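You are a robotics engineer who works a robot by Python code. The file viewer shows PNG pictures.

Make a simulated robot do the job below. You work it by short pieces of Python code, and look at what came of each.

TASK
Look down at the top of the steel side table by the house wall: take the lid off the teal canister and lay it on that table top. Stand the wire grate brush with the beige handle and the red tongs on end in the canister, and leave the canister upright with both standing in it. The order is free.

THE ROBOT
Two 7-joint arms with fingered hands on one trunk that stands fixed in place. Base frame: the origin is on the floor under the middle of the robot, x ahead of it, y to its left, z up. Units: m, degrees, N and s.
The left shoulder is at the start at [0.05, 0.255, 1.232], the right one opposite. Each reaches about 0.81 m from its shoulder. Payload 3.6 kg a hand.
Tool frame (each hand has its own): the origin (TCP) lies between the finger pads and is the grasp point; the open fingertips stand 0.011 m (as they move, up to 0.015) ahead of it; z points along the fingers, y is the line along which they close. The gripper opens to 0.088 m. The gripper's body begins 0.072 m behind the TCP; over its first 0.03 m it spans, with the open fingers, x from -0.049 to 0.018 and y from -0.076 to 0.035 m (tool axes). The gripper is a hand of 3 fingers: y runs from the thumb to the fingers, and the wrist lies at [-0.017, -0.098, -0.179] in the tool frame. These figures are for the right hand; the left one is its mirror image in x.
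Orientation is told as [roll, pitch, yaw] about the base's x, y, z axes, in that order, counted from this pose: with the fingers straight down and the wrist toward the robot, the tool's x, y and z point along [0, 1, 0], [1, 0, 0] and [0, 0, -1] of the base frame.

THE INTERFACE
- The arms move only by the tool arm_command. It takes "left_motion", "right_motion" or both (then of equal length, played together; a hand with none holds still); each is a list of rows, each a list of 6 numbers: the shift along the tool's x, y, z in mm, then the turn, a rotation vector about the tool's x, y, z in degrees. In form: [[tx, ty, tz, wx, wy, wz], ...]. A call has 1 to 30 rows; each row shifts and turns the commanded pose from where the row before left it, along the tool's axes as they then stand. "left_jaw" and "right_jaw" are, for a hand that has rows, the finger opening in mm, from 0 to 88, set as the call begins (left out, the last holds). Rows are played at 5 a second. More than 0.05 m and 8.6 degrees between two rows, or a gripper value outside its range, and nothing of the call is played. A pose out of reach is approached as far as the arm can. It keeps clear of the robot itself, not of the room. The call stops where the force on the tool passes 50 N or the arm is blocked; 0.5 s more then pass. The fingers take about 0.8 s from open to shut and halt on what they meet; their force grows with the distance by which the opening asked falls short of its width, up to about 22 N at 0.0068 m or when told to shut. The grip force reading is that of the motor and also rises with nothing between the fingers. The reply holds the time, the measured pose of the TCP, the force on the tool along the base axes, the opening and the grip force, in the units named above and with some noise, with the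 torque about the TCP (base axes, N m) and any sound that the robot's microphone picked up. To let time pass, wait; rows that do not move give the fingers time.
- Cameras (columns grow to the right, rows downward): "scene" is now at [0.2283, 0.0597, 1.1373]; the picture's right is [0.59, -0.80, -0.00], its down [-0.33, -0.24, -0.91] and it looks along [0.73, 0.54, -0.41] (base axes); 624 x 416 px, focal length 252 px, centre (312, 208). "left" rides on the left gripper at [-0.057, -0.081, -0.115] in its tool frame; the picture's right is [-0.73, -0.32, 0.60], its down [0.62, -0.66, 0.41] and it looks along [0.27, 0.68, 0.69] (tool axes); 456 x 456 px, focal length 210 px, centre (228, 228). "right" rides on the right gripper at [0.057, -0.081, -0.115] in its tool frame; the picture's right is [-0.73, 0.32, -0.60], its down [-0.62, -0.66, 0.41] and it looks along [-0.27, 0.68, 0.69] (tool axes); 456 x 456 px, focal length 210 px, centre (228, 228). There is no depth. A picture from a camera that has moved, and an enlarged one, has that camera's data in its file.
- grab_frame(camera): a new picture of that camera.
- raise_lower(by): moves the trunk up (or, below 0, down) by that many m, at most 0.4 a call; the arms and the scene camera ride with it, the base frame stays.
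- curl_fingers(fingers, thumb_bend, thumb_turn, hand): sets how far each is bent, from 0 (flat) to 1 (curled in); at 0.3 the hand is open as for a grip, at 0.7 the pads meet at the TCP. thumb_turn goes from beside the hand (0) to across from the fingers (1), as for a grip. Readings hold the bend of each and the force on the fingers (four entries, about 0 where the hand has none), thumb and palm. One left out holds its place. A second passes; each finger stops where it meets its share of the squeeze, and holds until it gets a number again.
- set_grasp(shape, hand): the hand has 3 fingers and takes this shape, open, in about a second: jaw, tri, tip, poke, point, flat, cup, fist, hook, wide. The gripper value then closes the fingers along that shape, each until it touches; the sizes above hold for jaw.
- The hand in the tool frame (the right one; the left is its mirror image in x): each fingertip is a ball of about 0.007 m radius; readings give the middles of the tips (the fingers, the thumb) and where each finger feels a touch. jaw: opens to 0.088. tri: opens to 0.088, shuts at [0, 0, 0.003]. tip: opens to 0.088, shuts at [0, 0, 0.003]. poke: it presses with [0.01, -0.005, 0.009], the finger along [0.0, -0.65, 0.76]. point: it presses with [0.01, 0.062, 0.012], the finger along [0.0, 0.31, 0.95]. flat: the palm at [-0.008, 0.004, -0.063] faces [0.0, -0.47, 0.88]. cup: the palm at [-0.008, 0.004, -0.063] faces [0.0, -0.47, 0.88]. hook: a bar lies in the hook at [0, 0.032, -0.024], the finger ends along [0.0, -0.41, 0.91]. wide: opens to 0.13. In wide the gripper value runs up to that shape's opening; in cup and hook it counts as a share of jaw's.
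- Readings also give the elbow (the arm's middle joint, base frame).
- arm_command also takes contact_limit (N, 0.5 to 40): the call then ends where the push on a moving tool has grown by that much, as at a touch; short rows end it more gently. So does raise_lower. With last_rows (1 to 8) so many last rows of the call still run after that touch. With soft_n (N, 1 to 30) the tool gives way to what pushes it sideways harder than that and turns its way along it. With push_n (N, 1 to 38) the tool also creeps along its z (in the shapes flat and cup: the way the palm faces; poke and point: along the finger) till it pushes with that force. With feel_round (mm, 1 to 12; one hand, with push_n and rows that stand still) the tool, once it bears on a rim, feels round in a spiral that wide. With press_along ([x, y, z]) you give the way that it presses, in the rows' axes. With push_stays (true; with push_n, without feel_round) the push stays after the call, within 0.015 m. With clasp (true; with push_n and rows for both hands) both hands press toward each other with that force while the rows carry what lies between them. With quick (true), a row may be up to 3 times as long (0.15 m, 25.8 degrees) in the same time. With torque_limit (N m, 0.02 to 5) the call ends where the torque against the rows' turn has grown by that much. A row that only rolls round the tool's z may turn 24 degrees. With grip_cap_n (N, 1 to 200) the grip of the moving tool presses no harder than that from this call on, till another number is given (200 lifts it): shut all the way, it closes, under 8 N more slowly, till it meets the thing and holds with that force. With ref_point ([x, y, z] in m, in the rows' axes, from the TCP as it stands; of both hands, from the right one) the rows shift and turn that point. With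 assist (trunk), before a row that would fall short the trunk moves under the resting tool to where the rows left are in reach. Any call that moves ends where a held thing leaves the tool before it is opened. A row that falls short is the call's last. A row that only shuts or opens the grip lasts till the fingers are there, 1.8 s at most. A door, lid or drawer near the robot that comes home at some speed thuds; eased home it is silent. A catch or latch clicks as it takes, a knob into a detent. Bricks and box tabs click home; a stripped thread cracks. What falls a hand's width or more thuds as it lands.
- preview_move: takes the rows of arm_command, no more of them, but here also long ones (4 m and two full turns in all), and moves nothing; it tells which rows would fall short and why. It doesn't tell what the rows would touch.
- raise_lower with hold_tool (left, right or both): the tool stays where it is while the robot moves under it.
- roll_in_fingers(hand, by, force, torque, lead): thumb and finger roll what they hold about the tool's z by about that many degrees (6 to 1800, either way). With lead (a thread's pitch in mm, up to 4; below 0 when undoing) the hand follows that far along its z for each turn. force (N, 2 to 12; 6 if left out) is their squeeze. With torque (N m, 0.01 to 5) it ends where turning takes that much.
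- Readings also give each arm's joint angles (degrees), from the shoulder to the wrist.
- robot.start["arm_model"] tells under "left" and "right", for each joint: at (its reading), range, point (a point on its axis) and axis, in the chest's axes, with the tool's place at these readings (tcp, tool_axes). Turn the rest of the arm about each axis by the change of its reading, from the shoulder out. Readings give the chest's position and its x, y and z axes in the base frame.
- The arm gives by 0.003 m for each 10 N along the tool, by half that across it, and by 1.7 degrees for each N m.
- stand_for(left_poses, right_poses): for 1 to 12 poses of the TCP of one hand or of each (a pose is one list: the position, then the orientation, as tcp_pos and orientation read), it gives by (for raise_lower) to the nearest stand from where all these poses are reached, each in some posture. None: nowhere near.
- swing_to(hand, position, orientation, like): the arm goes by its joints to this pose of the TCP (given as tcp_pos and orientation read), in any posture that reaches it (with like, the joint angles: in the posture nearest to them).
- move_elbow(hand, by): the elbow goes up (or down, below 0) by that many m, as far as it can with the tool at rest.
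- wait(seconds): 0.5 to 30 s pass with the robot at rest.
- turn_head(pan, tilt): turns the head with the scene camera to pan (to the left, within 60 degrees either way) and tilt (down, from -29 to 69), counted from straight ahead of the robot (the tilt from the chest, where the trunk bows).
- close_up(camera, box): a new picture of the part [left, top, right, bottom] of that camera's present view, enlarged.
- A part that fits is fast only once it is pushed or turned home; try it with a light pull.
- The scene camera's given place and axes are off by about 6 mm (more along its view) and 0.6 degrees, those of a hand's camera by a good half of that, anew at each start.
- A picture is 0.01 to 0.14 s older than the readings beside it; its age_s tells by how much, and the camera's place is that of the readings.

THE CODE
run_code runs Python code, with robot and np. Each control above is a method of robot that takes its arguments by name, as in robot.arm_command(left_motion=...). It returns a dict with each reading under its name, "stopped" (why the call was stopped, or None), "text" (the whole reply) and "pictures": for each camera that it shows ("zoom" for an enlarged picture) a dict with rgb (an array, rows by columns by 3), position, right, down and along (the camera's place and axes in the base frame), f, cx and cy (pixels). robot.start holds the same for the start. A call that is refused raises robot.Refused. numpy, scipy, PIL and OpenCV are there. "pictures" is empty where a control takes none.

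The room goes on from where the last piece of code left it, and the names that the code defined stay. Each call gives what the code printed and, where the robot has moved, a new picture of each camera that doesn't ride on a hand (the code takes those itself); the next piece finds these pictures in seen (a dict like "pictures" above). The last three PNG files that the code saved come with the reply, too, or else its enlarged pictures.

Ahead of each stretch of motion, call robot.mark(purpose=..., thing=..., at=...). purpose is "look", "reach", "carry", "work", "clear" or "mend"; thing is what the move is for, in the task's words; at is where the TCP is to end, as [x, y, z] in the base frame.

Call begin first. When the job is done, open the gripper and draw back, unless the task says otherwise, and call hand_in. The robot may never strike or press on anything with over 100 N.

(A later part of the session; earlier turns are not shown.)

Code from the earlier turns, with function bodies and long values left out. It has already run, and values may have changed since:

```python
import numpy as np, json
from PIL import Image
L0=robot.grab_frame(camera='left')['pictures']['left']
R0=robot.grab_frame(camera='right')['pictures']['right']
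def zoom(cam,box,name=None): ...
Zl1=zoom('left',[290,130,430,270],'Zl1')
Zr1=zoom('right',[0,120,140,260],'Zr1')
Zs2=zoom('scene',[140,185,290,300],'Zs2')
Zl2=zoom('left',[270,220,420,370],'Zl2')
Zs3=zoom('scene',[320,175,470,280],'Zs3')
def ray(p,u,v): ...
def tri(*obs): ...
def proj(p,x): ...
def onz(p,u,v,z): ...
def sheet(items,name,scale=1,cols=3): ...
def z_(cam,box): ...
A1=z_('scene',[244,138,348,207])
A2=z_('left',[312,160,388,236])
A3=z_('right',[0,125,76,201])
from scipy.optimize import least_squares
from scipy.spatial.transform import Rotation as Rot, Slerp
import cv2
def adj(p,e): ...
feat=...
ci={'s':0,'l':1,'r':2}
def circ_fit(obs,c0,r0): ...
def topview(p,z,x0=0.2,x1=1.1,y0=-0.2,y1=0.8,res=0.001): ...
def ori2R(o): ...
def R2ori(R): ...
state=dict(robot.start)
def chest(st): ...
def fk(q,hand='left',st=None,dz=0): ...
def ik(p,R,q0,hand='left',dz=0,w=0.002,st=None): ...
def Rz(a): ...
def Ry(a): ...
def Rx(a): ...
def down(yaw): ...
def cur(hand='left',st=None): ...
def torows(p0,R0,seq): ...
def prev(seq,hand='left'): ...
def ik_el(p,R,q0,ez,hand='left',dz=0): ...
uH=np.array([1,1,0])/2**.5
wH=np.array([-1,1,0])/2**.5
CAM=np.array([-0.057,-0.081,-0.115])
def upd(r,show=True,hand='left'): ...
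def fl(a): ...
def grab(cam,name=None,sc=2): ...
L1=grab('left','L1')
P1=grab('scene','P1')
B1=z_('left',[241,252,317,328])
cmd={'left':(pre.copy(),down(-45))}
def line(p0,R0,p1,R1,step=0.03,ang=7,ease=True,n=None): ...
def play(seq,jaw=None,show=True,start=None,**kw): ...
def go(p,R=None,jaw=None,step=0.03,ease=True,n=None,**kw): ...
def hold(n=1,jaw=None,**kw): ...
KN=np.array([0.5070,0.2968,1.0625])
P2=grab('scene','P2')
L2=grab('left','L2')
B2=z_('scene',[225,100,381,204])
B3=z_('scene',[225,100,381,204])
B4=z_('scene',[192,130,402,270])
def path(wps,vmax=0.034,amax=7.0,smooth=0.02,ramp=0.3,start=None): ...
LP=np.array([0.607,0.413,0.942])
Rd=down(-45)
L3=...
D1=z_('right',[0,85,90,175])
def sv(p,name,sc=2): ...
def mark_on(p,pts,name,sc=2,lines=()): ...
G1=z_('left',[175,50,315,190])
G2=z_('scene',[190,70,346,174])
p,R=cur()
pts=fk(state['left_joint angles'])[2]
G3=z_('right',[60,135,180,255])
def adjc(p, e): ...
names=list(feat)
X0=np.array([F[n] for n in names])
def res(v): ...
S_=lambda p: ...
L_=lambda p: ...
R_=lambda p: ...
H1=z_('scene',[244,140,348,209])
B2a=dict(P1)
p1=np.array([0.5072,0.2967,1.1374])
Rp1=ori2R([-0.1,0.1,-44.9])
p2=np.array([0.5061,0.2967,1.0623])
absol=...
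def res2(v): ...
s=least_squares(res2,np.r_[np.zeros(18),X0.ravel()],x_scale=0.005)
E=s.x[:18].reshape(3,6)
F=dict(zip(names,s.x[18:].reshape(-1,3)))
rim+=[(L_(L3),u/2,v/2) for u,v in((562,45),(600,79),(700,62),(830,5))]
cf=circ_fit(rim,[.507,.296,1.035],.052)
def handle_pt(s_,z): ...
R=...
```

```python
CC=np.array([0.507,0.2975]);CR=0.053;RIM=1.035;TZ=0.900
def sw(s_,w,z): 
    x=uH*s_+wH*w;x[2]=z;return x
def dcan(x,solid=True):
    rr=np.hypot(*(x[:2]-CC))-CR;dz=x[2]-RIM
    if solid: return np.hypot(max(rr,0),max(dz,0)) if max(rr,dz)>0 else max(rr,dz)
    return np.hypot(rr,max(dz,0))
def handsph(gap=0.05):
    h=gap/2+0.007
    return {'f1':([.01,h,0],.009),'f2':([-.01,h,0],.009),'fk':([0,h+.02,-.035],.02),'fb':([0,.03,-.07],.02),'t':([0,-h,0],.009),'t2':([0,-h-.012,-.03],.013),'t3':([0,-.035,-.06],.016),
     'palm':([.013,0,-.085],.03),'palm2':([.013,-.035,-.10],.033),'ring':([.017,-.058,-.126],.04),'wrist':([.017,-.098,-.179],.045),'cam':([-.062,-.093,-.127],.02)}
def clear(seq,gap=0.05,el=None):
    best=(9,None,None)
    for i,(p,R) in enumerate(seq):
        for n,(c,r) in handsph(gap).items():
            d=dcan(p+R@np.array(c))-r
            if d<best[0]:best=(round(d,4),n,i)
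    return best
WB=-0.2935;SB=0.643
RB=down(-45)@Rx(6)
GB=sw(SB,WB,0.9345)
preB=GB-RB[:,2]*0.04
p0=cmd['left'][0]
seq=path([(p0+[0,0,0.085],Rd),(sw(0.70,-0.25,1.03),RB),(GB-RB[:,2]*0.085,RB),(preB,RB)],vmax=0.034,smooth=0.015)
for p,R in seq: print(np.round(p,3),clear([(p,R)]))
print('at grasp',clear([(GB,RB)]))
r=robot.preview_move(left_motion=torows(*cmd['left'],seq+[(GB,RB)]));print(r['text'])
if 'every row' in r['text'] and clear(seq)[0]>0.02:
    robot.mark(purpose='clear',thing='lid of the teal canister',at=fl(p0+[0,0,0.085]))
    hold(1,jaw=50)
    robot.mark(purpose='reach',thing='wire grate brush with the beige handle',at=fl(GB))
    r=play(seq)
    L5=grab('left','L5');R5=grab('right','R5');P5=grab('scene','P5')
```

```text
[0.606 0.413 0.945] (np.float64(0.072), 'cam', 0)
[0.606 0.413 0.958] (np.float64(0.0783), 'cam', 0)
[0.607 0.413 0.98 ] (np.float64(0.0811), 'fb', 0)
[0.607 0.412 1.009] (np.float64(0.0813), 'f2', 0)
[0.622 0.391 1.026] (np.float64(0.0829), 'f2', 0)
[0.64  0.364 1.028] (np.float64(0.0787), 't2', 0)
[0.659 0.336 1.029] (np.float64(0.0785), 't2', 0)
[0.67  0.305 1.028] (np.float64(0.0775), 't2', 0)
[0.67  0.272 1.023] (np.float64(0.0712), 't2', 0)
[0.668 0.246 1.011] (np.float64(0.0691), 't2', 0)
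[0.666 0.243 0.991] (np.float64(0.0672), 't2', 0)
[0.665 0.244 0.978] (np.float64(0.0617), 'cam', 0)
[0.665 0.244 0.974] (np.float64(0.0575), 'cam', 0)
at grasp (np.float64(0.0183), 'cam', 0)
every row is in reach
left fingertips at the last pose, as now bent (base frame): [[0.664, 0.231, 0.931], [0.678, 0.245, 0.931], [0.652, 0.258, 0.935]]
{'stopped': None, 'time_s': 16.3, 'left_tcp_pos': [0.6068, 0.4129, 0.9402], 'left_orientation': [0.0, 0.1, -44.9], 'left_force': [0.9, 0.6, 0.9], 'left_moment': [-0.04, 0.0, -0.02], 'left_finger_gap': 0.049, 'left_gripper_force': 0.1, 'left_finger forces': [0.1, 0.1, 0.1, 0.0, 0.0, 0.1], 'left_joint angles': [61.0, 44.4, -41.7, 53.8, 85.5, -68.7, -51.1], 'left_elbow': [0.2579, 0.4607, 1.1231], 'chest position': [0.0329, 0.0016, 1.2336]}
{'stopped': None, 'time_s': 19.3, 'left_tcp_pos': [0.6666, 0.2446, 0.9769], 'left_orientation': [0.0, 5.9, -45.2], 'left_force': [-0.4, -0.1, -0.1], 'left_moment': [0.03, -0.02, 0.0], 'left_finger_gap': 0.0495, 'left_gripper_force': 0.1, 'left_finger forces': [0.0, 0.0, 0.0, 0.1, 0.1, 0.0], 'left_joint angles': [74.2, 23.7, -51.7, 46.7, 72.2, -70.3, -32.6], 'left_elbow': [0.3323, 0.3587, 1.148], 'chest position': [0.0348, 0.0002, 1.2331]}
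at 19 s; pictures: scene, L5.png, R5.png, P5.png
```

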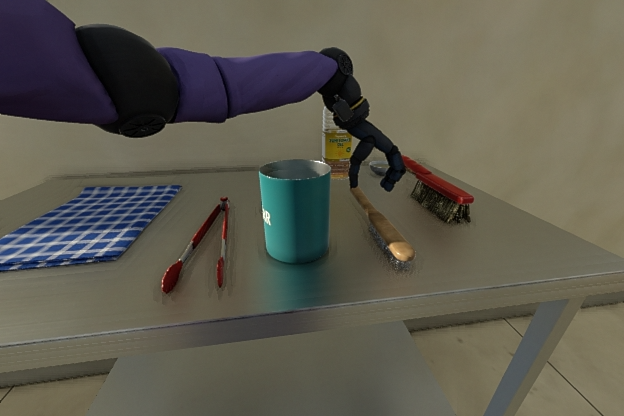

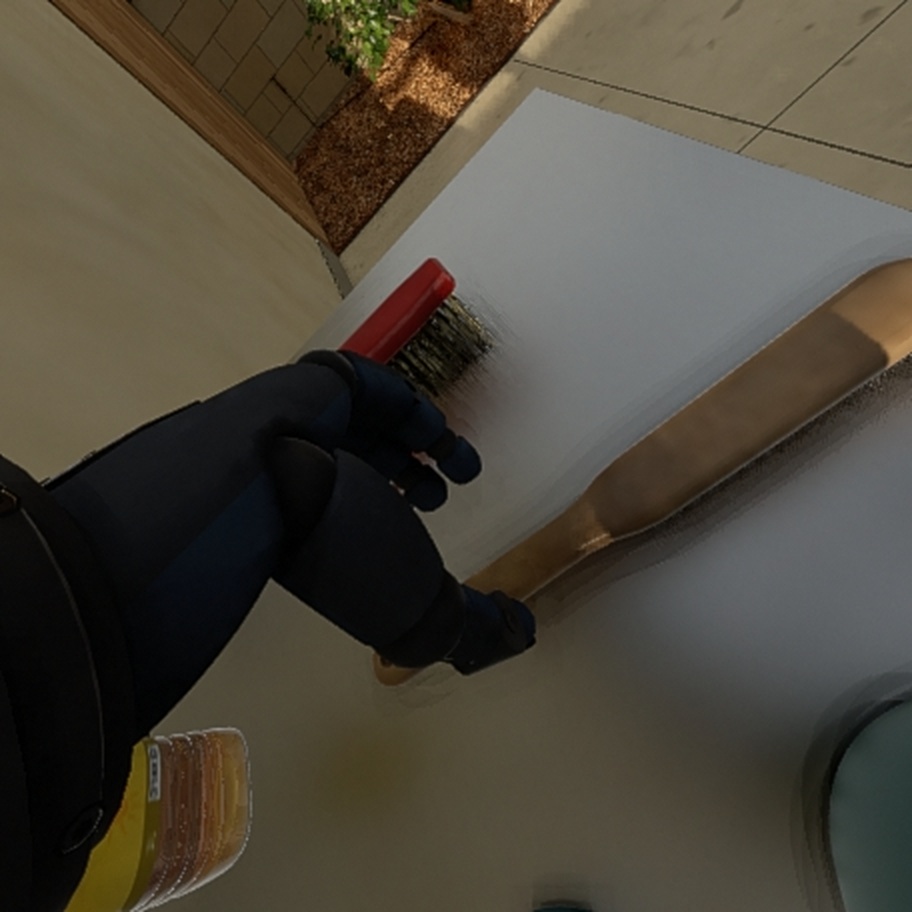

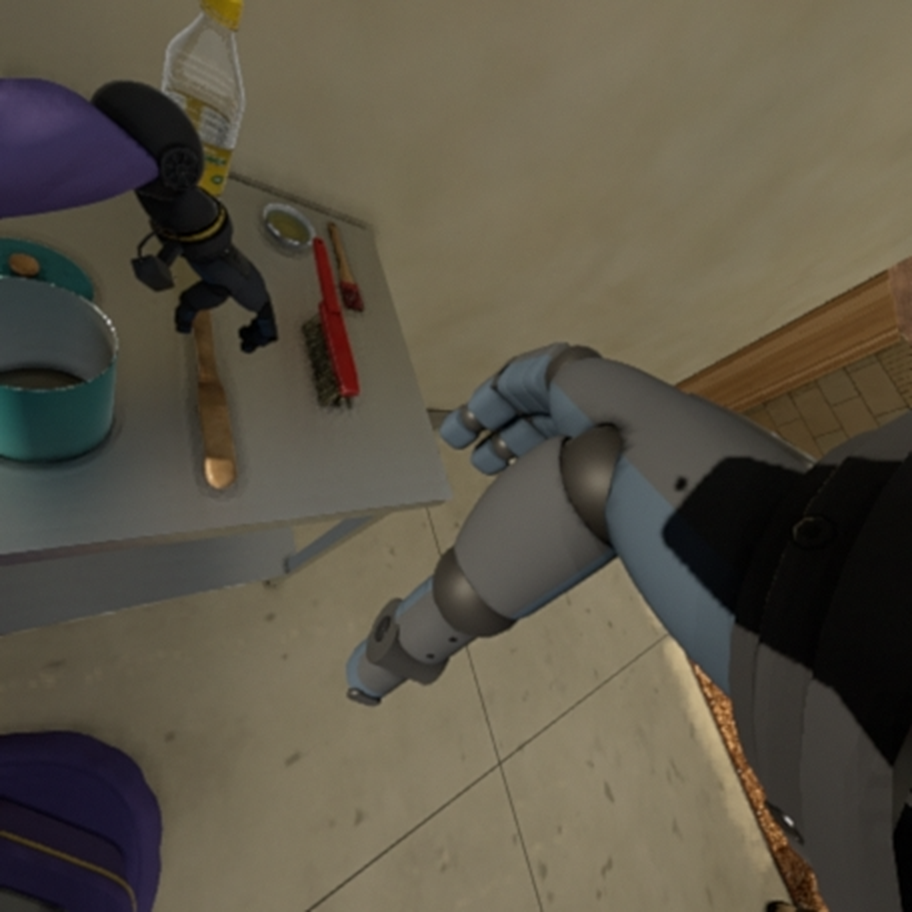

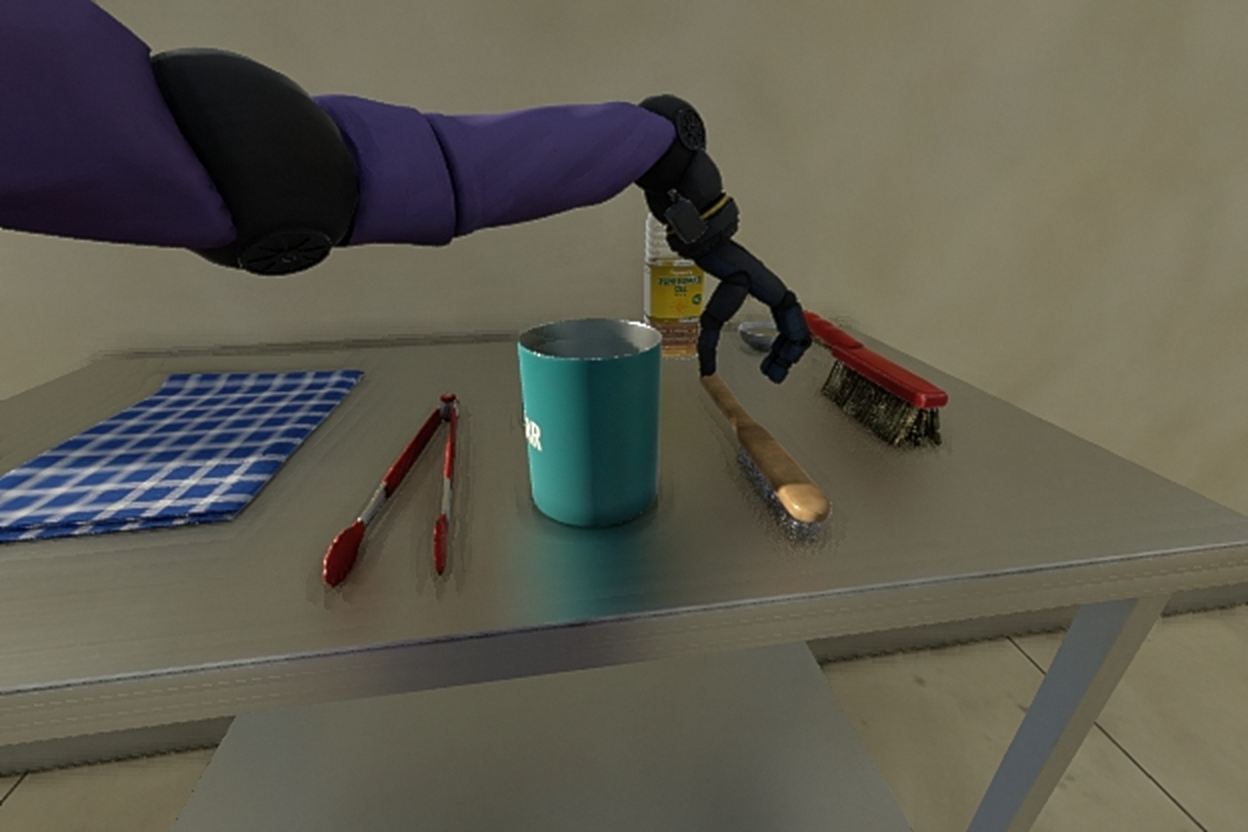

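```python
def brush_outline(dz=0):
    ss=[(0.734,0),(0.728,.009),(0.715,.0112),(0.62,.0098),(0.604,.0103),(0.582,.0148),(0.48,.015),(0.469,.009),(0.465,0)]
    f=lambda s_:0.9403-(0.7236-s_)*0.018+dz
    return [sw(s_,WB+h,f(s_)) for s_,h in ss]+[sw(s_,WB-h,f(s_)) for s_,h in ss[::-1]]
K1=z_('left',[180,130,456,406]);mark_on(L_(K1),[GB],'K1',lines=[brush_outline(),brush_outline(-0.013)])
K2=z_('scene',[320,160,440,280]);mark_on(S_(K2),[GB],'K2',lines=[brush_outline(),brush_outline(-0.013)])
K3=z_('right',[60,135,180,255]);mark_on(R_(K3),[GB],'K3',lines=[brush_outline(),brush_outline(-0.013)])
```

```text
at 19 s; pictures: K1.png, K2.png, K3.png
```

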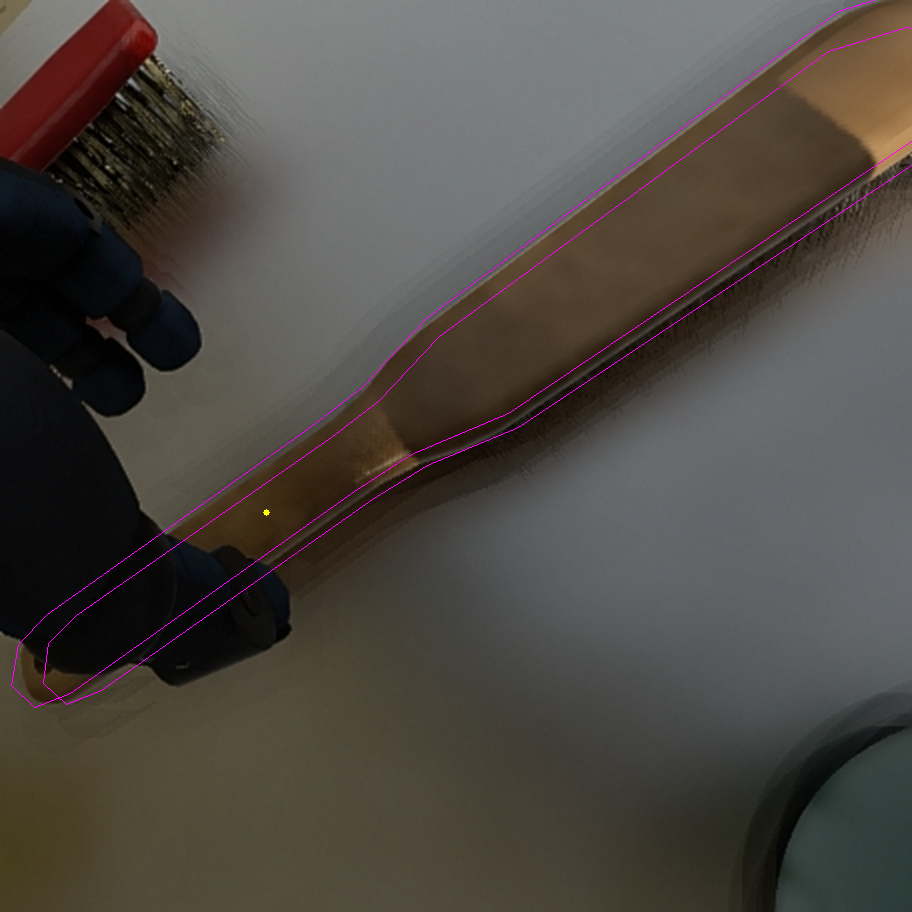

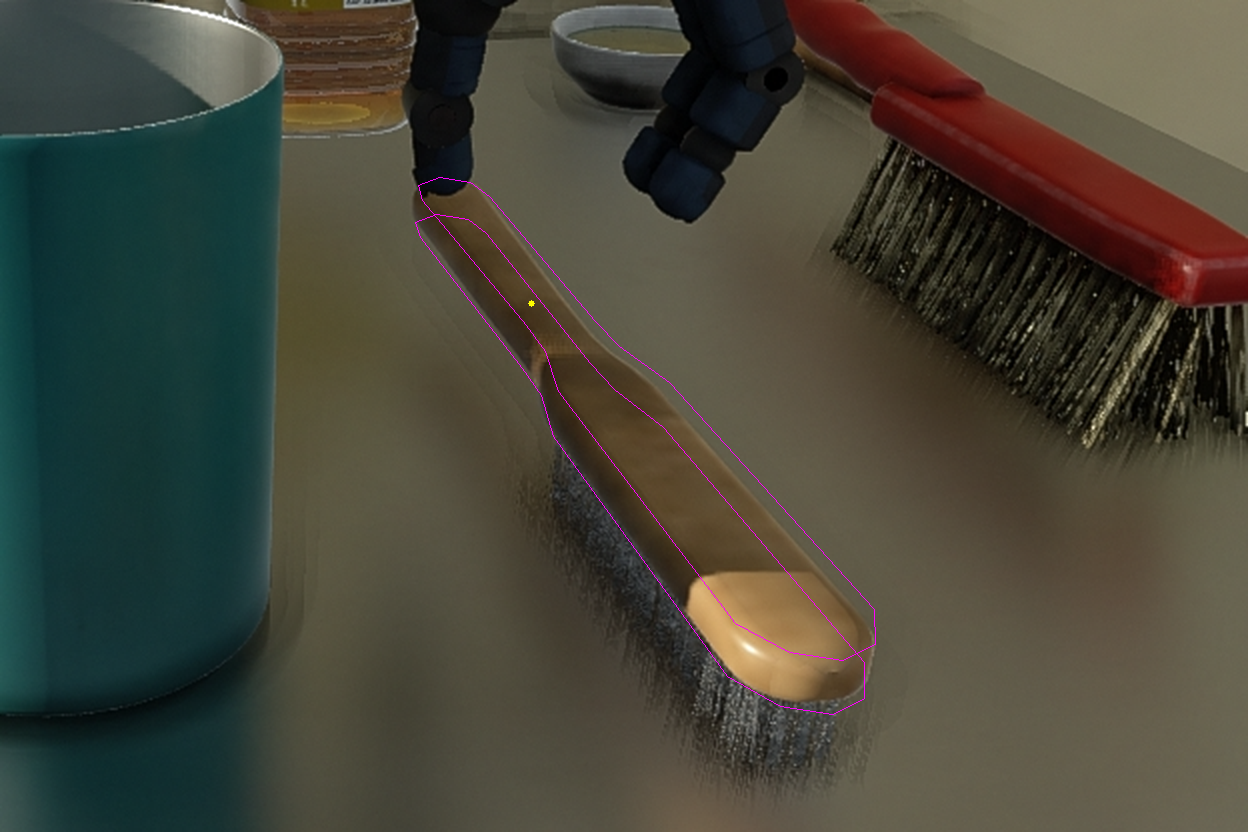

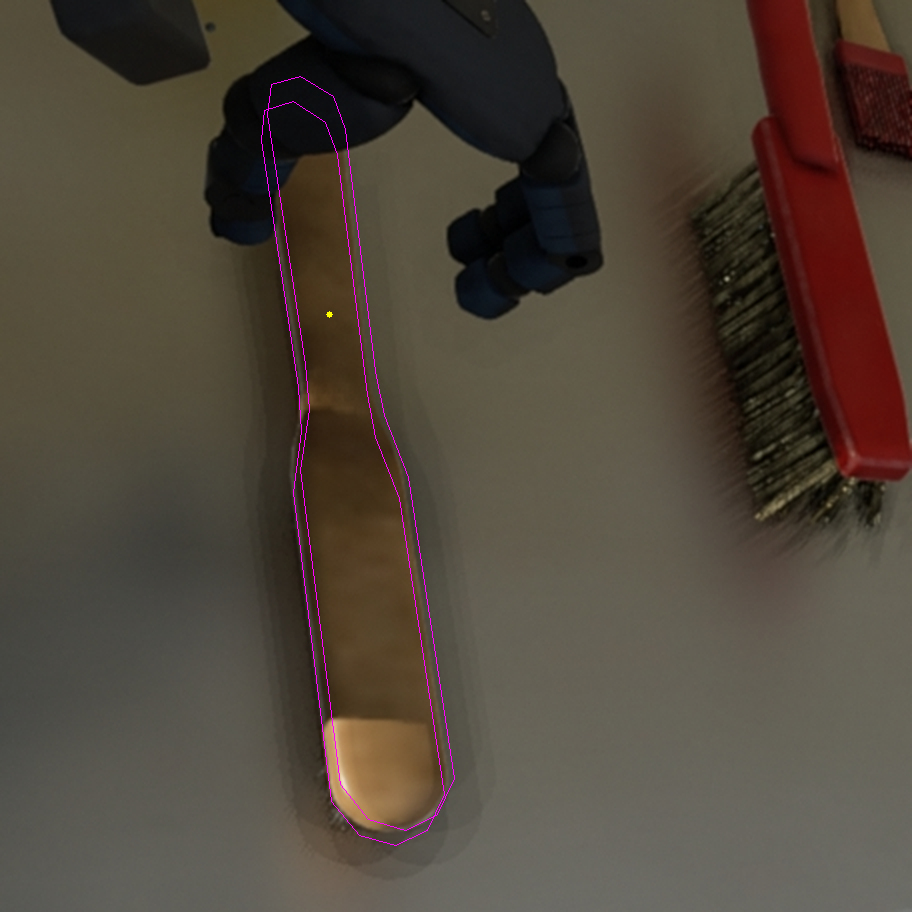

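```python
GB=sw(SB,-0.2930,0.9343)
r=go(GB,RB,step=0.015,jaw=42)
if not r['stopped'] and abs(r['left_force'][2])<3:
    r=hold(4,jaw=0);print(r['left_fingertips'],r.get('left_touch'),r.get('left_mean force'))
K1=z_('left',[160,150,400,390]);sv(K1,'K1')
K2=z_('scene',[290,120,470,280]);sv(K2,'K2')
```

```text
{'stopped': None, 'time_s': 20.7, 'left_tcp_pos': [0.664, 0.2462, 0.9352], 'left_orientation': [0.0, 5.9, -45.2], 'left_force': [-0.9, 0.6, 0.1], 'left_moment': [0.05, -0.01, -0.05], 'left_finger_gap': 0.0408, 'left_gripper_force': 0.0, 'left_finger forces': [0.1, 0.1, 0.1, 0.0, 0.1, 0.1], 'left_joint angles': [70.7, 22.8, -51.2, 44.0, 71.9, -66.4, -35.8], 'left_elbow': [0.3259, 0.355, 1.1317], 'chest position': [0.0348, 0.0002, 1.2331]}
{'stopped': None, 'time_s': 22.5, 'left_tcp_pos': [0.664, 0.2464, 0.9351], 'left_orientation': [-0.1, 5.7, -45.1], 'left_force': [0.1, 0.4, 1.1], 'left_moment': [-0.03, 0.0, 0.04], 'left_finger_gap': 0.0133, 'left_gripper_force': 21.9, 'left_finger forces': [11.5, 9.2, 0.0, 0.0, 20.3, 0.1], 'left_joint angles': [70.6, 22.9, -51.2, 44.1, 71.9, -66.4, -35.7], 'left_elbow': [0.3259, 0.355, 1.1317], 'chest position': [0.0348, 0.0003, 1.2331]}
[[-0.0102, 0.0124, 0.0034], [0.0104, 0.0126, 0.0034], [0.0009, -0.0167, 0.0022]] [[-0.01, 0.0079, 0.0041], [0.0099, 0.008, 0.0044], [-0.0002, -0.012, 0.0017]] [-0.01, -0.01, -0.13]
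at 23 s; pictures: scene, K1.png, K2.png
```

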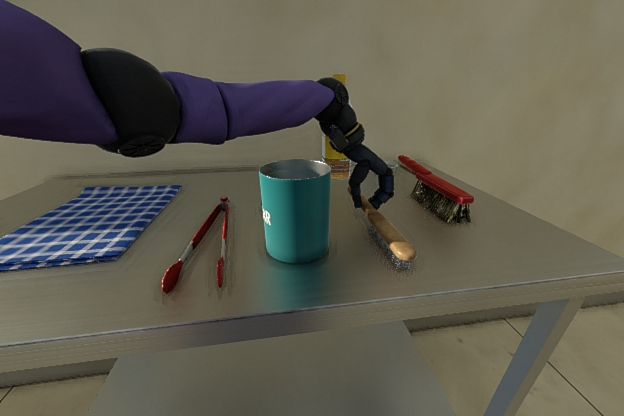

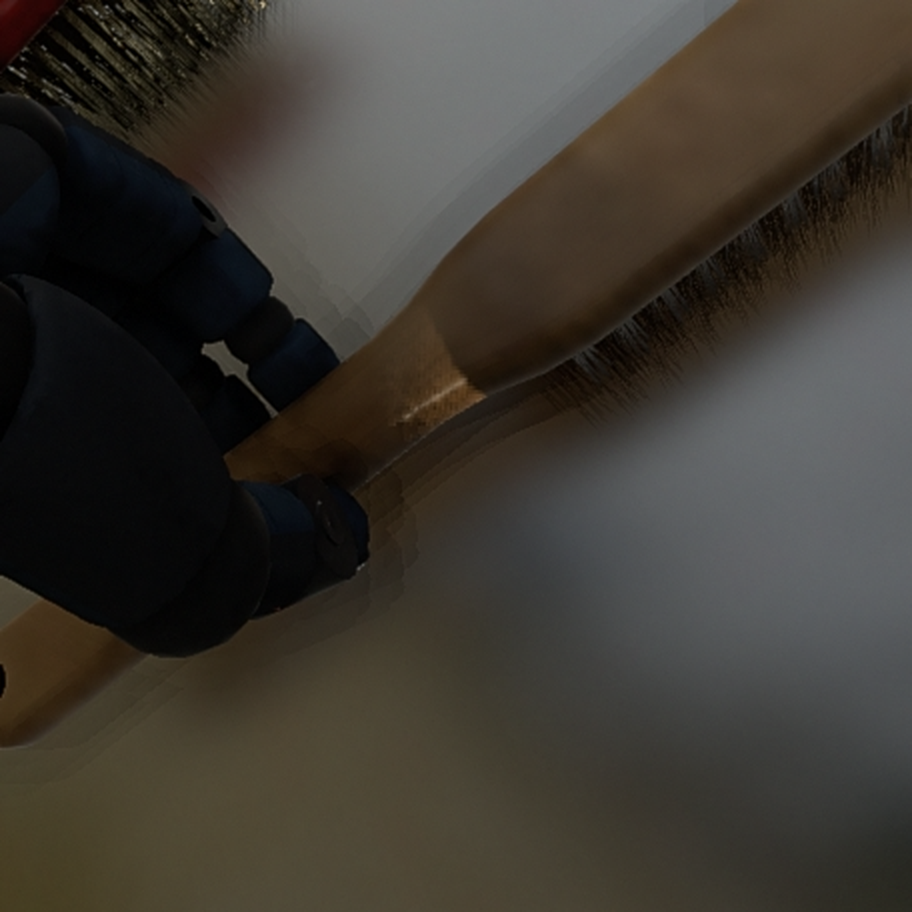

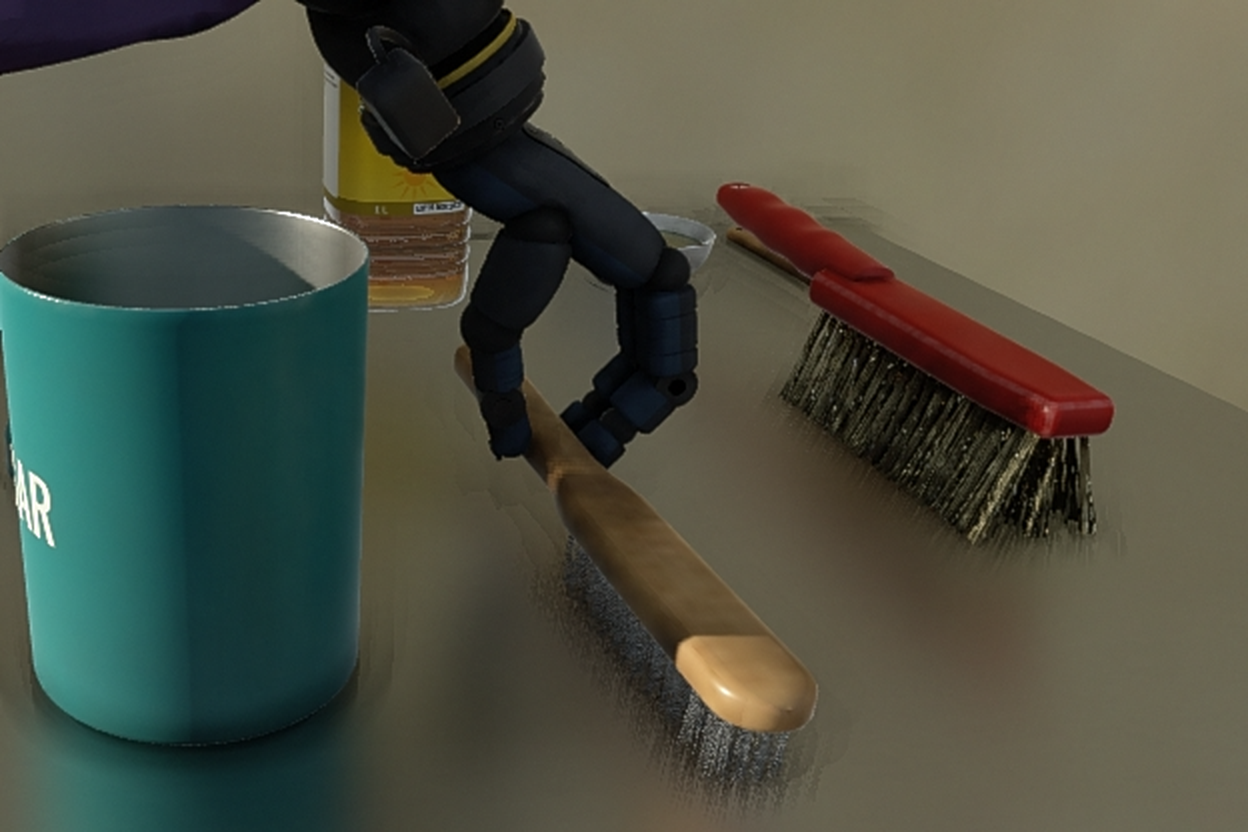

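```python
pg,Rg=cur()
def totool(x,p=None,R=None): return (Rg if R is None else R).T@(np.array(x)-(pg if p is None else p))
WB=-0.2928
brT=[totool(x) for x in brush_outline()];brBo=[totool(x) for x in brush_outline(-0.013)]
brBr=[totool(sw(s_,WB+h,0.900)) for s_,h in ((0.578,.015),(0.472,.015),(0.472,-.015),(0.578,-.015),(0.578,.015))]
tipT=totool(sw(0.465,WB,0.9292));endT=totool(sw(0.734,WB,0.934))
aT=(endT-tipT)/np.linalg.norm(endT-tipT);nT=Rg.T@[0,0,-1.];nT-=aT*(nT@aT);nT/=np.linalg.norm(nT)
print(tipT,aT,nT)
def target(heading,lean,off,ztip,tipT,aT,nT,side=0):
    h=np.array([np.cos(np.radians(heading)),np.sin(np.radians(heading)),0]);Z=np.array([0,0,1.]);l=np.radians(lean)
    a=Z*np.cos(l)+h*np.sin(l);n=h*np.cos(l)-Z*np.sin(l)
    R=np.array([a,n,np.cross(a,n)]).T@np.array([aT,nT,np.cross(aT,nT)])
    tip=np.r_[CC,ztip]+h*off+np.cross(Z,h)*side
    return tip-R@tipT,R
HD=25
pIn,RIn=target(HD,7,0.0,0.902,tipT,aT,nT);pOv,ROv=target(HD,7,-0.008,1.065,tipT,aT,nT)
print(pIn,R2ori(RIn),pOv)
up=GB+[0,0,0.07]-wH*0.004
def mid(R0,R1,t): return R0@Rot.from_rotvec(Rot.from_matrix(R0.T@R1).as_rotvec()*t).as_matrix()
seq1=line(GB,RB,up,RB,step=0.018)
seq2=path([(sw(0.64,-0.295,1.10),mid(RB,ROv,0.12)),(sw(0.61,-0.25,1.225),mid(RB,ROv,0.6)),(pOv,ROv)],start=(up,RB),vmax=0.03,amax=6.5,smooth=0.025,ramp=0.25)
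def objclear(p,R,pts): return min(dcan(p+R@x) for x in pts),min((p+R@x)[2] for x in pts)
for p,R in seq1+seq2: print(np.round(p,3),np.round(R2ori(R)),clear([(p,R)],0.02)[:2],np.round(objclear(p,R,brT+brBr),3))
print(len(seq2))
print(robot.preview_move(left_motion=torows(*cmd['left'],[(up,RB)]+seq2+[(pIn,RIn)]))['text'])
robot.mark(purpose='carry',thing='wire grate brush with the beige handle',at=fl(pIn))
r=play(seq1);print(r.get('left_touch'))
def show_obj(cam,box,name,lines):
    z=z_(cam,box);p,R=cur();f={'scene':S_,'left':L_,'right':R_}[cam]
    mark_on(f(z),[],name,lines=[[p+R@x for x in ln] for ln in lines]);return z
K2=show_obj('scene',[290,90,470,280],'K2',[brT,brBo,brBr]);K1=show_obj('left',[160,100,456,396],'K1',[brT,brBo,brBr])
```

```text
[-0.1787 -0.0016  0.0064] [ 0.9998 -0.0035 -0.0193] [0.0196 0.0993 0.9949]
[0.5254 0.3033 1.0798] [ 81.9266   0.8927 -59.3692] [0.5181 0.2999 1.2428]
[0.662 0.247 0.939] [  0.   6. -45.] (np.float64(0.0229), 'cam') [0.075 0.904]
[0.663 0.247 0.952] [  0.   6. -45.] (np.float64(0.0355), 'cam') [0.076 0.917]
[0.663 0.246 0.969] [  0.   6. -45.] (np.float64(0.0521), 'cam') [0.077 0.934]
[0.664 0.245 0.986] [  0.   6. -45.] (np.float64(0.0688), 'cam') [0.078 0.951]
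[0.664 0.245 0.999] [  0.   6. -45.] (np.float64(0.0763), 't3') [0.078 0.964]
[0.665 0.245 1.004] [  0.   6. -45.] (np.float64(0.0778), 't2') [0.079 0.969]
[0.665 0.245 1.007] [  0.   6. -45.] (np.float64(0.0777), 't2') [0.078 0.971]
[0.664 0.245 1.016] [  1.   6. -45.] (np.float64(0.078), 't2') [0.078 0.977]
[0.664 0.244 1.031] [  3.   6. -45.] (np.float64(0.0804), 't2') [0.078 0.987]
[0.663 0.244 1.051] [  5.   5. -46.] (np.float64(0.0869), 't2') [0.077 1.001]
[0.661 0.244 1.076] [  8.   5. -46.] (np.float64(0.0954), 't') [0.076 1.018]
[0.657 0.245 1.105] [ 13.   4. -46.] (np.float64(0.1064), 't') [0.075 1.033]
[0.649 0.246 1.128] [ 19.   3. -47.] (np.float64(0.1162), 't') [0.076 1.039]
[0.641 0.248 1.147] [ 25.   2. -48.] (np.float64(0.1267), 't') [0.078 1.043]
[0.633 0.25  1.166] [ 31.   2. -49.] (np.float64(0.1389), 't') [0.069 1.048]
[0.625 0.251 1.185] [ 36.   1. -50.] (np.float64(0.1526), 't') [0.059 1.054]
[0.616 0.253 1.204] [ 43.   1. -52.] (np.float64(0.1675), 't') [0.051 1.061]
[0.606 0.257 1.219] [ 49.   0. -53.] (np.float64(0.179), 't') [0.044 1.065]
[0.592 0.263 1.227] [ 55.   0. -54.] (np.float64(0.1818), 'f2') [0.034 1.066]
[0.576 0.271 1.231] [ 61.   0. -55.] (np.float64(0.1815), 'f2') [0.028 1.063]
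[0.559 0.279 1.235] [ 67.   0. -56.] (np.float64(0.182), 'f2') [0.027 1.062]
[0.545 0.287 1.238] [ 72.   0. -57.] (np.float64(0.1786), 'cam') [0.028 1.063]
[0.533 0.292 1.24 ] [ 77.   1. -58.] (np.float64(0.1757), 'cam') [0.029 1.064]
[0.525 0.297 1.242] [ 80.   1. -59.] (np.float64(0.1743), 'cam') [0.031 1.066]
[0.52  0.299 1.243] [ 81.   1. -59.] (np.float64(0.1737), 'cam') [0.031 1.066]
[0.518 0.3   1.243] [ 82.   1. -59.] (np.float64(0.1736), 'cam') [0.031 1.066]
20
every row is in reach
left fingertips at the last pose, as now bent (base frame): [[0.533, 0.294, 1.07], [0.535, 0.295, 1.09], [0.518, 0.32, 1.08]]
{'stopped': None, 'time_s': 24.2, 'left_tcp_pos': [0.6655, 0.246, 1.0047], 'left_orientation': [0.3, 5.8, -45.1], 'left_force': [0.2, 0.2, -0.6], 'left_moment': [0.06, -0.05, 0.01], 'left_finger_gap': 0.0129, 'left_gripper_force': 21.8, 'left_finger forces': [10.4, 10.3, 0.0, 0.0, 20.6, 0.0], 'left_joint angles': [75.9, 24.3, -50.2, 48.8, 71.3, -73.6, -30.9], 'left_elbow': [0.3375, 0.3609, 1.1567], 'chest position': [0.0349, 0.0003, 1.2331]}
[[-0.0108, 0.0078, 0.0033], [0.0098, 0.0084, 0.0045], [-0.0002, -0.0111, 0.0024]]
at 24 s; pictures: scene, K2.png, K1.png
```

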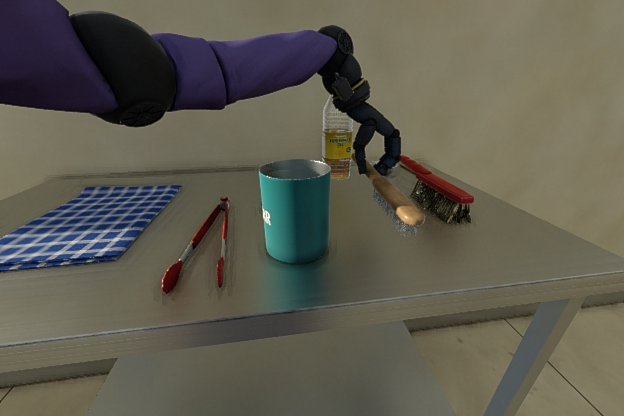

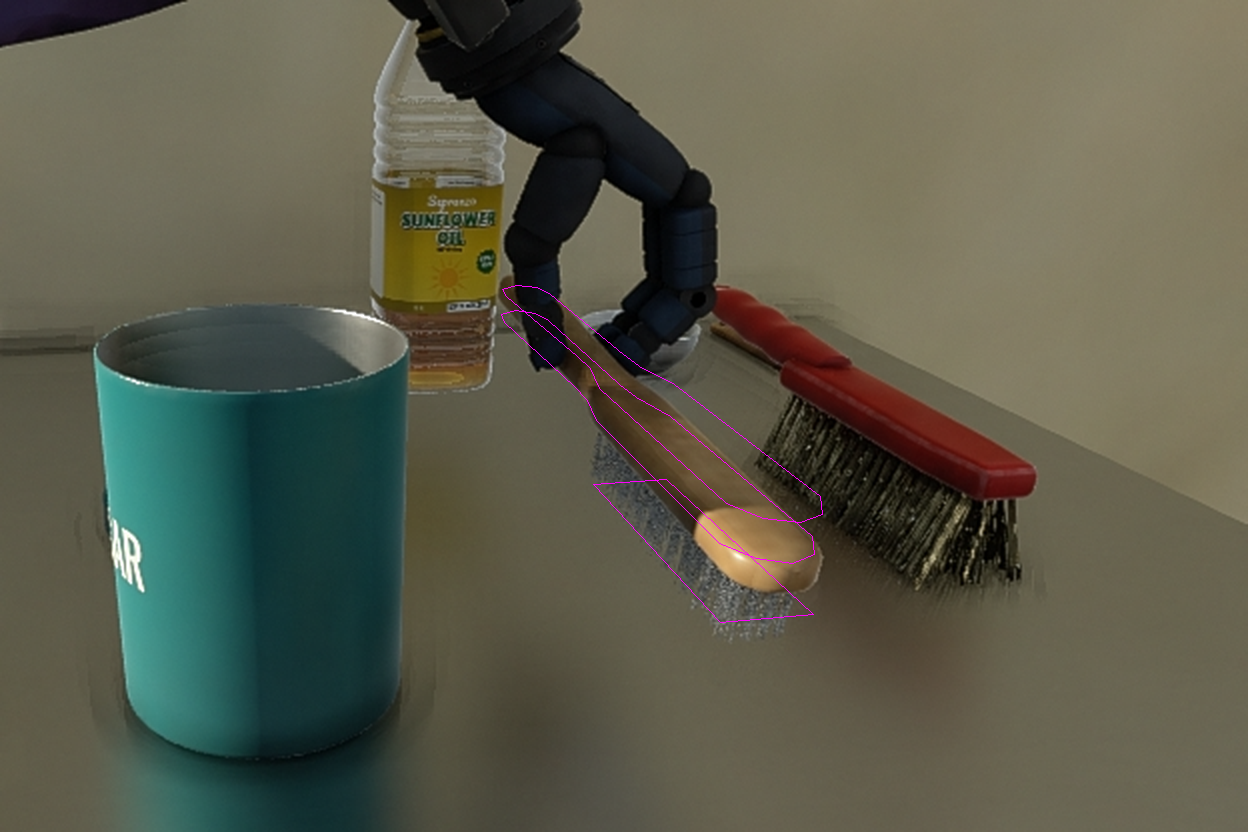

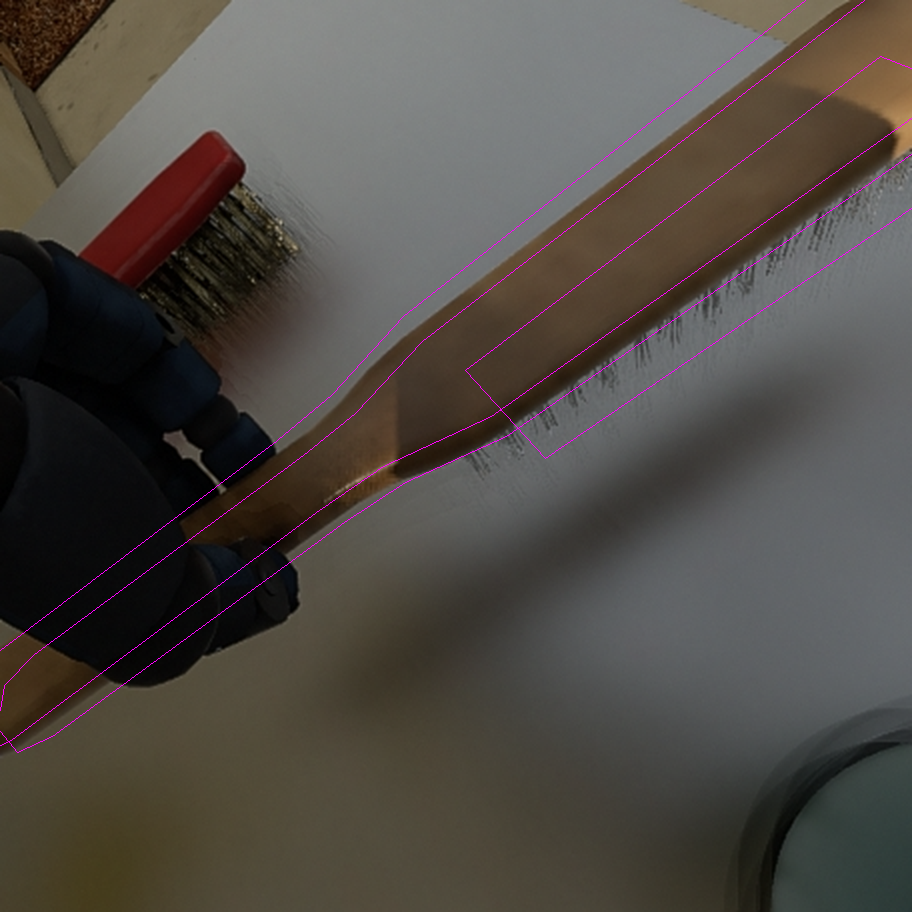

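```python
r=play(seq2);print(r.get('left_touch'))
P6=grab('scene');R6=grab('right');L6=grab('left','L6')
M1=show_obj('scene',[150,0,450,200],'M1',[brT,brBo,brBr]);M2=show_obj('right',[0,20,180,200],'M2',[brT,brBo,brBr])
```

```text
{'stopped': None, 'time_s': 28.4, 'left_tcp_pos': [0.517, 0.3022, 1.2432], 'left_orientation': [82.2, 0.7, -59.3], 'left_force': [-0.1, 0.7, -2.2], 'left_moment': [0.0, -0.01, 0.02], 'left_finger_gap': 0.0129, 'left_gripper_force': 21.8, 'left_finger forces': [10.5, 10.1, 0.1, 0.1, 20.7, 0.0], 'left_joint angles': [74.6, 69.1, -54.2, 137.8, 23.8, -64.7, -17.7], 'left_elbow': [0.1818, 0.5356, 1.2016], 'chest position': [0.0338, 0.0017, 1.2316]}
[[-0.0102, 0.0079, 0.0039], [0.0097, 0.008, 0.0042], [-0.0002, -0.0117, 0.0021]]
at 28 s; pictures: scene, L6.png, M1.png, M2.png
```

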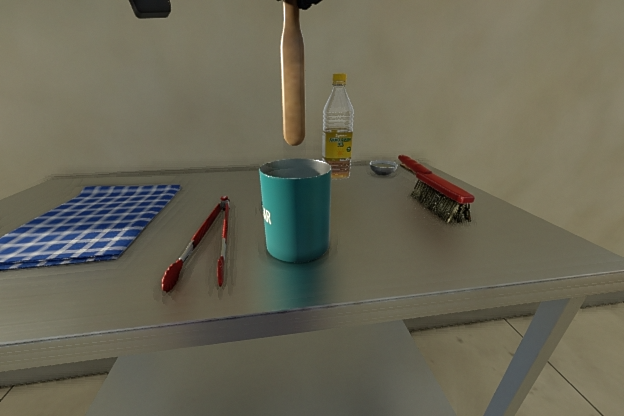

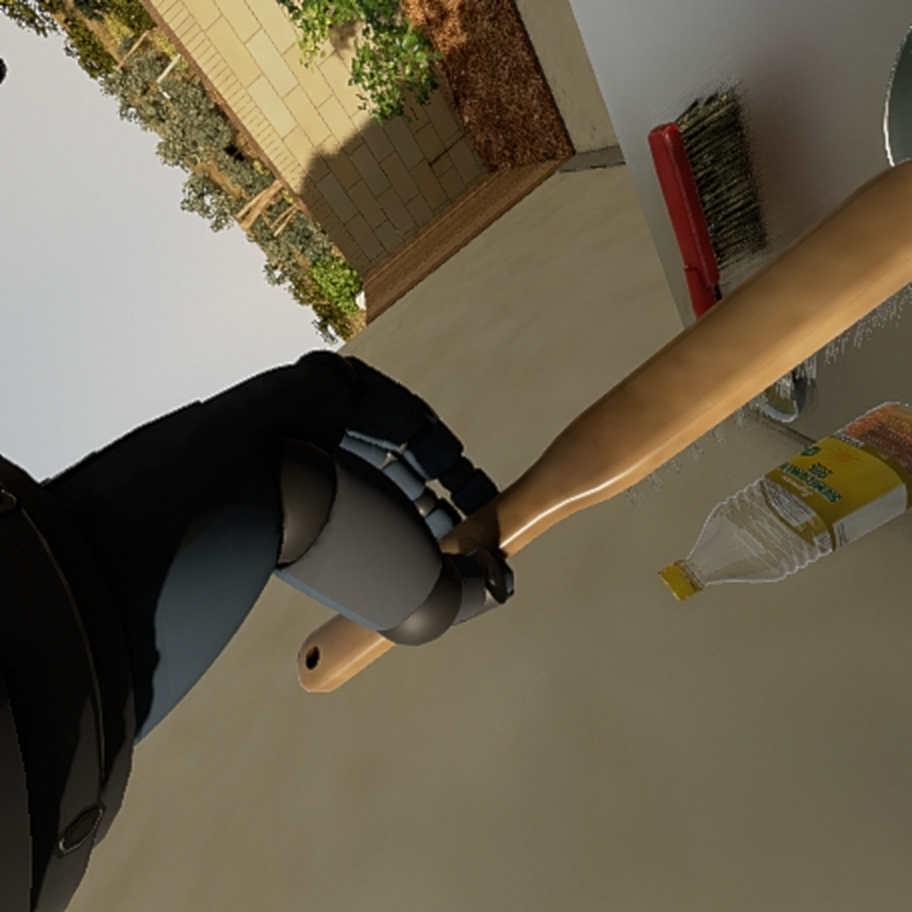

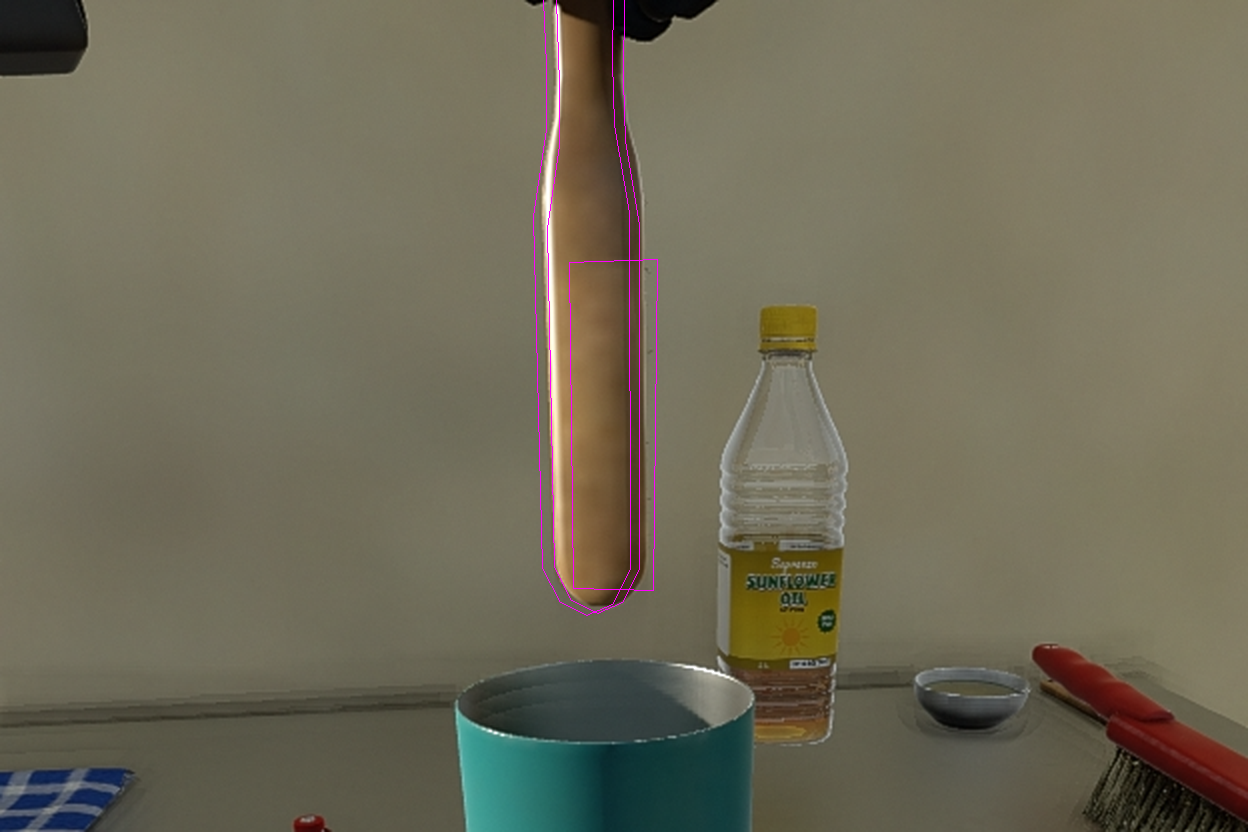

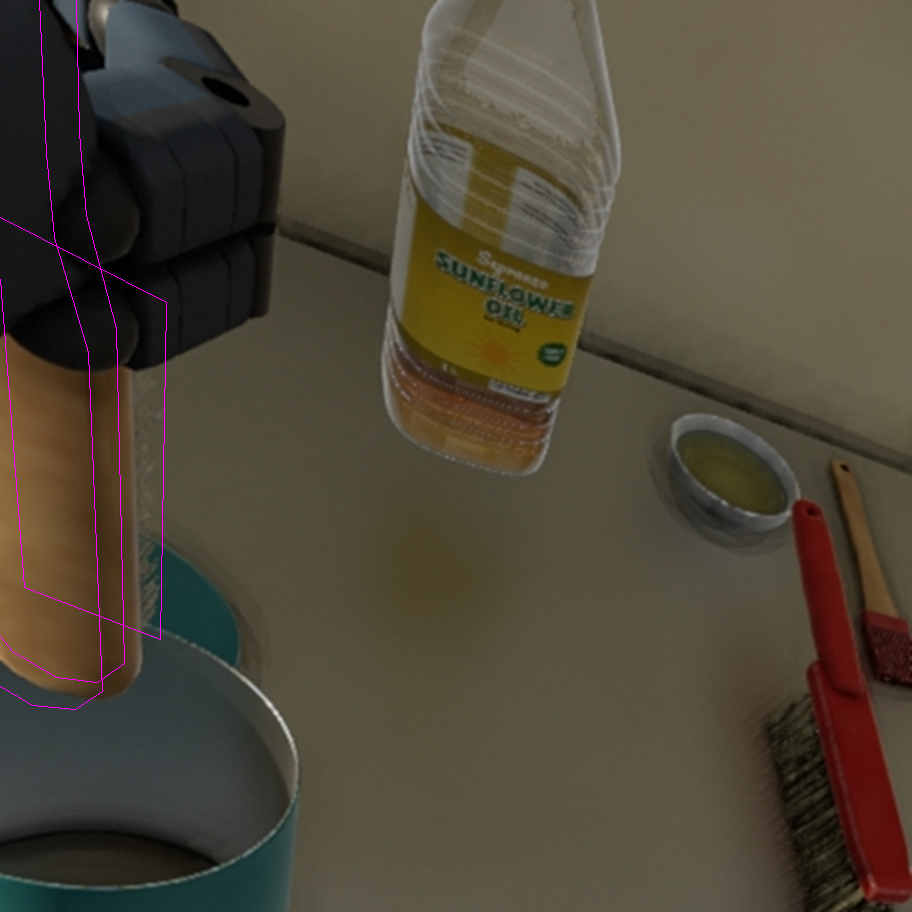

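```python
p,R=cur()
holeT=totool(sw(0.7236,WB,0.9403))
def T(v,x): return Rot.from_rotvec(np.radians(v[:3])).apply(x)+v[3:6]*0.001
def linedist(pic,a,b,uv):
    A=proj(pic,a);B=proj(pic,b);d=(B-A)/np.linalg.norm(B-A);e=np.array(uv)-A;return d[0]*e[1]-d[1]*e[0]
def rs(v):
    W=lambda x:p+R@T(v,x)
    a,b=W(tipT),W(endT)
    r=list((proj(L_(L6),W(holeT))-[313/2,657/2])/0.8)
    r+=[linedist(S_(M1),a,b,(600.5/2,550/2))/1,linedist(S_(M1),a,b,(593/2,200/2))/1,linedist(S_(M1),a,b,(589.5/2,70/2))/1]
    r+=[(proj(S_(M1),a)[1]-603/2)/1.5]
    # midpoints between the silhouettes in the left camera
    for m in ((np.array([800,248])+[855,333])/2,(np.array([640,367])+[695,443])/2,(np.array([515,483])+[548,530])/2):
        r.append(linedist(L_(L6),a,b,m/2)/1.0)
    r+=list((proj(R_(M2),a)-[78/2,690/2])/6)
    return np.r_[r,v[:3]/[6,5,2],v[3:]/[2,1,2]]
s=least_squares(rs,np.zeros(6));v=s.x;print(v,np.round(s.fun,1))
brT2=[T(v,x) for x in brT];brBo2=[T(v,x) for x in brBo];brBr2=[T(v,x) for x in brBr]
tip2=T(v,tipT);a2=Rot.from_rotvec(np.radians(v[:3])).apply(aT);n2=Rot.from_rotvec(np.radians(v[:3])).apply(nT)
print('tip',p+R@tip2,'axis',R@a2,'n',R@n2)
M3=show_obj('left',[130,50,456,376],'M3',[brT2,brBo2,brBr2]);M1=show_obj('scene',[220,0,380,180],'M1',[brT2,brBo2,brBr2]);M2=show_obj('right',[0,80,120,200],'M2',[brT2,brBo2,brBr2])
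```

```text
[ 2.2164  1.2191 -0.4562  1.6063  1.3328  0.8034] [-0.5  0.9  0.2 -0.2 -0.7  1.8 -0.5  0.8  0.2 -1.3 -0.8  0.4  0.2 -0.2
  0.8  1.3  0.4]
tip [0.505  0.2966 1.0664] axis [0.0827 0.047  0.9955] n [ 0.8847  0.4563 -0.0951]
at 28 s; pictures: M3.png, M1.png, M2.png
```

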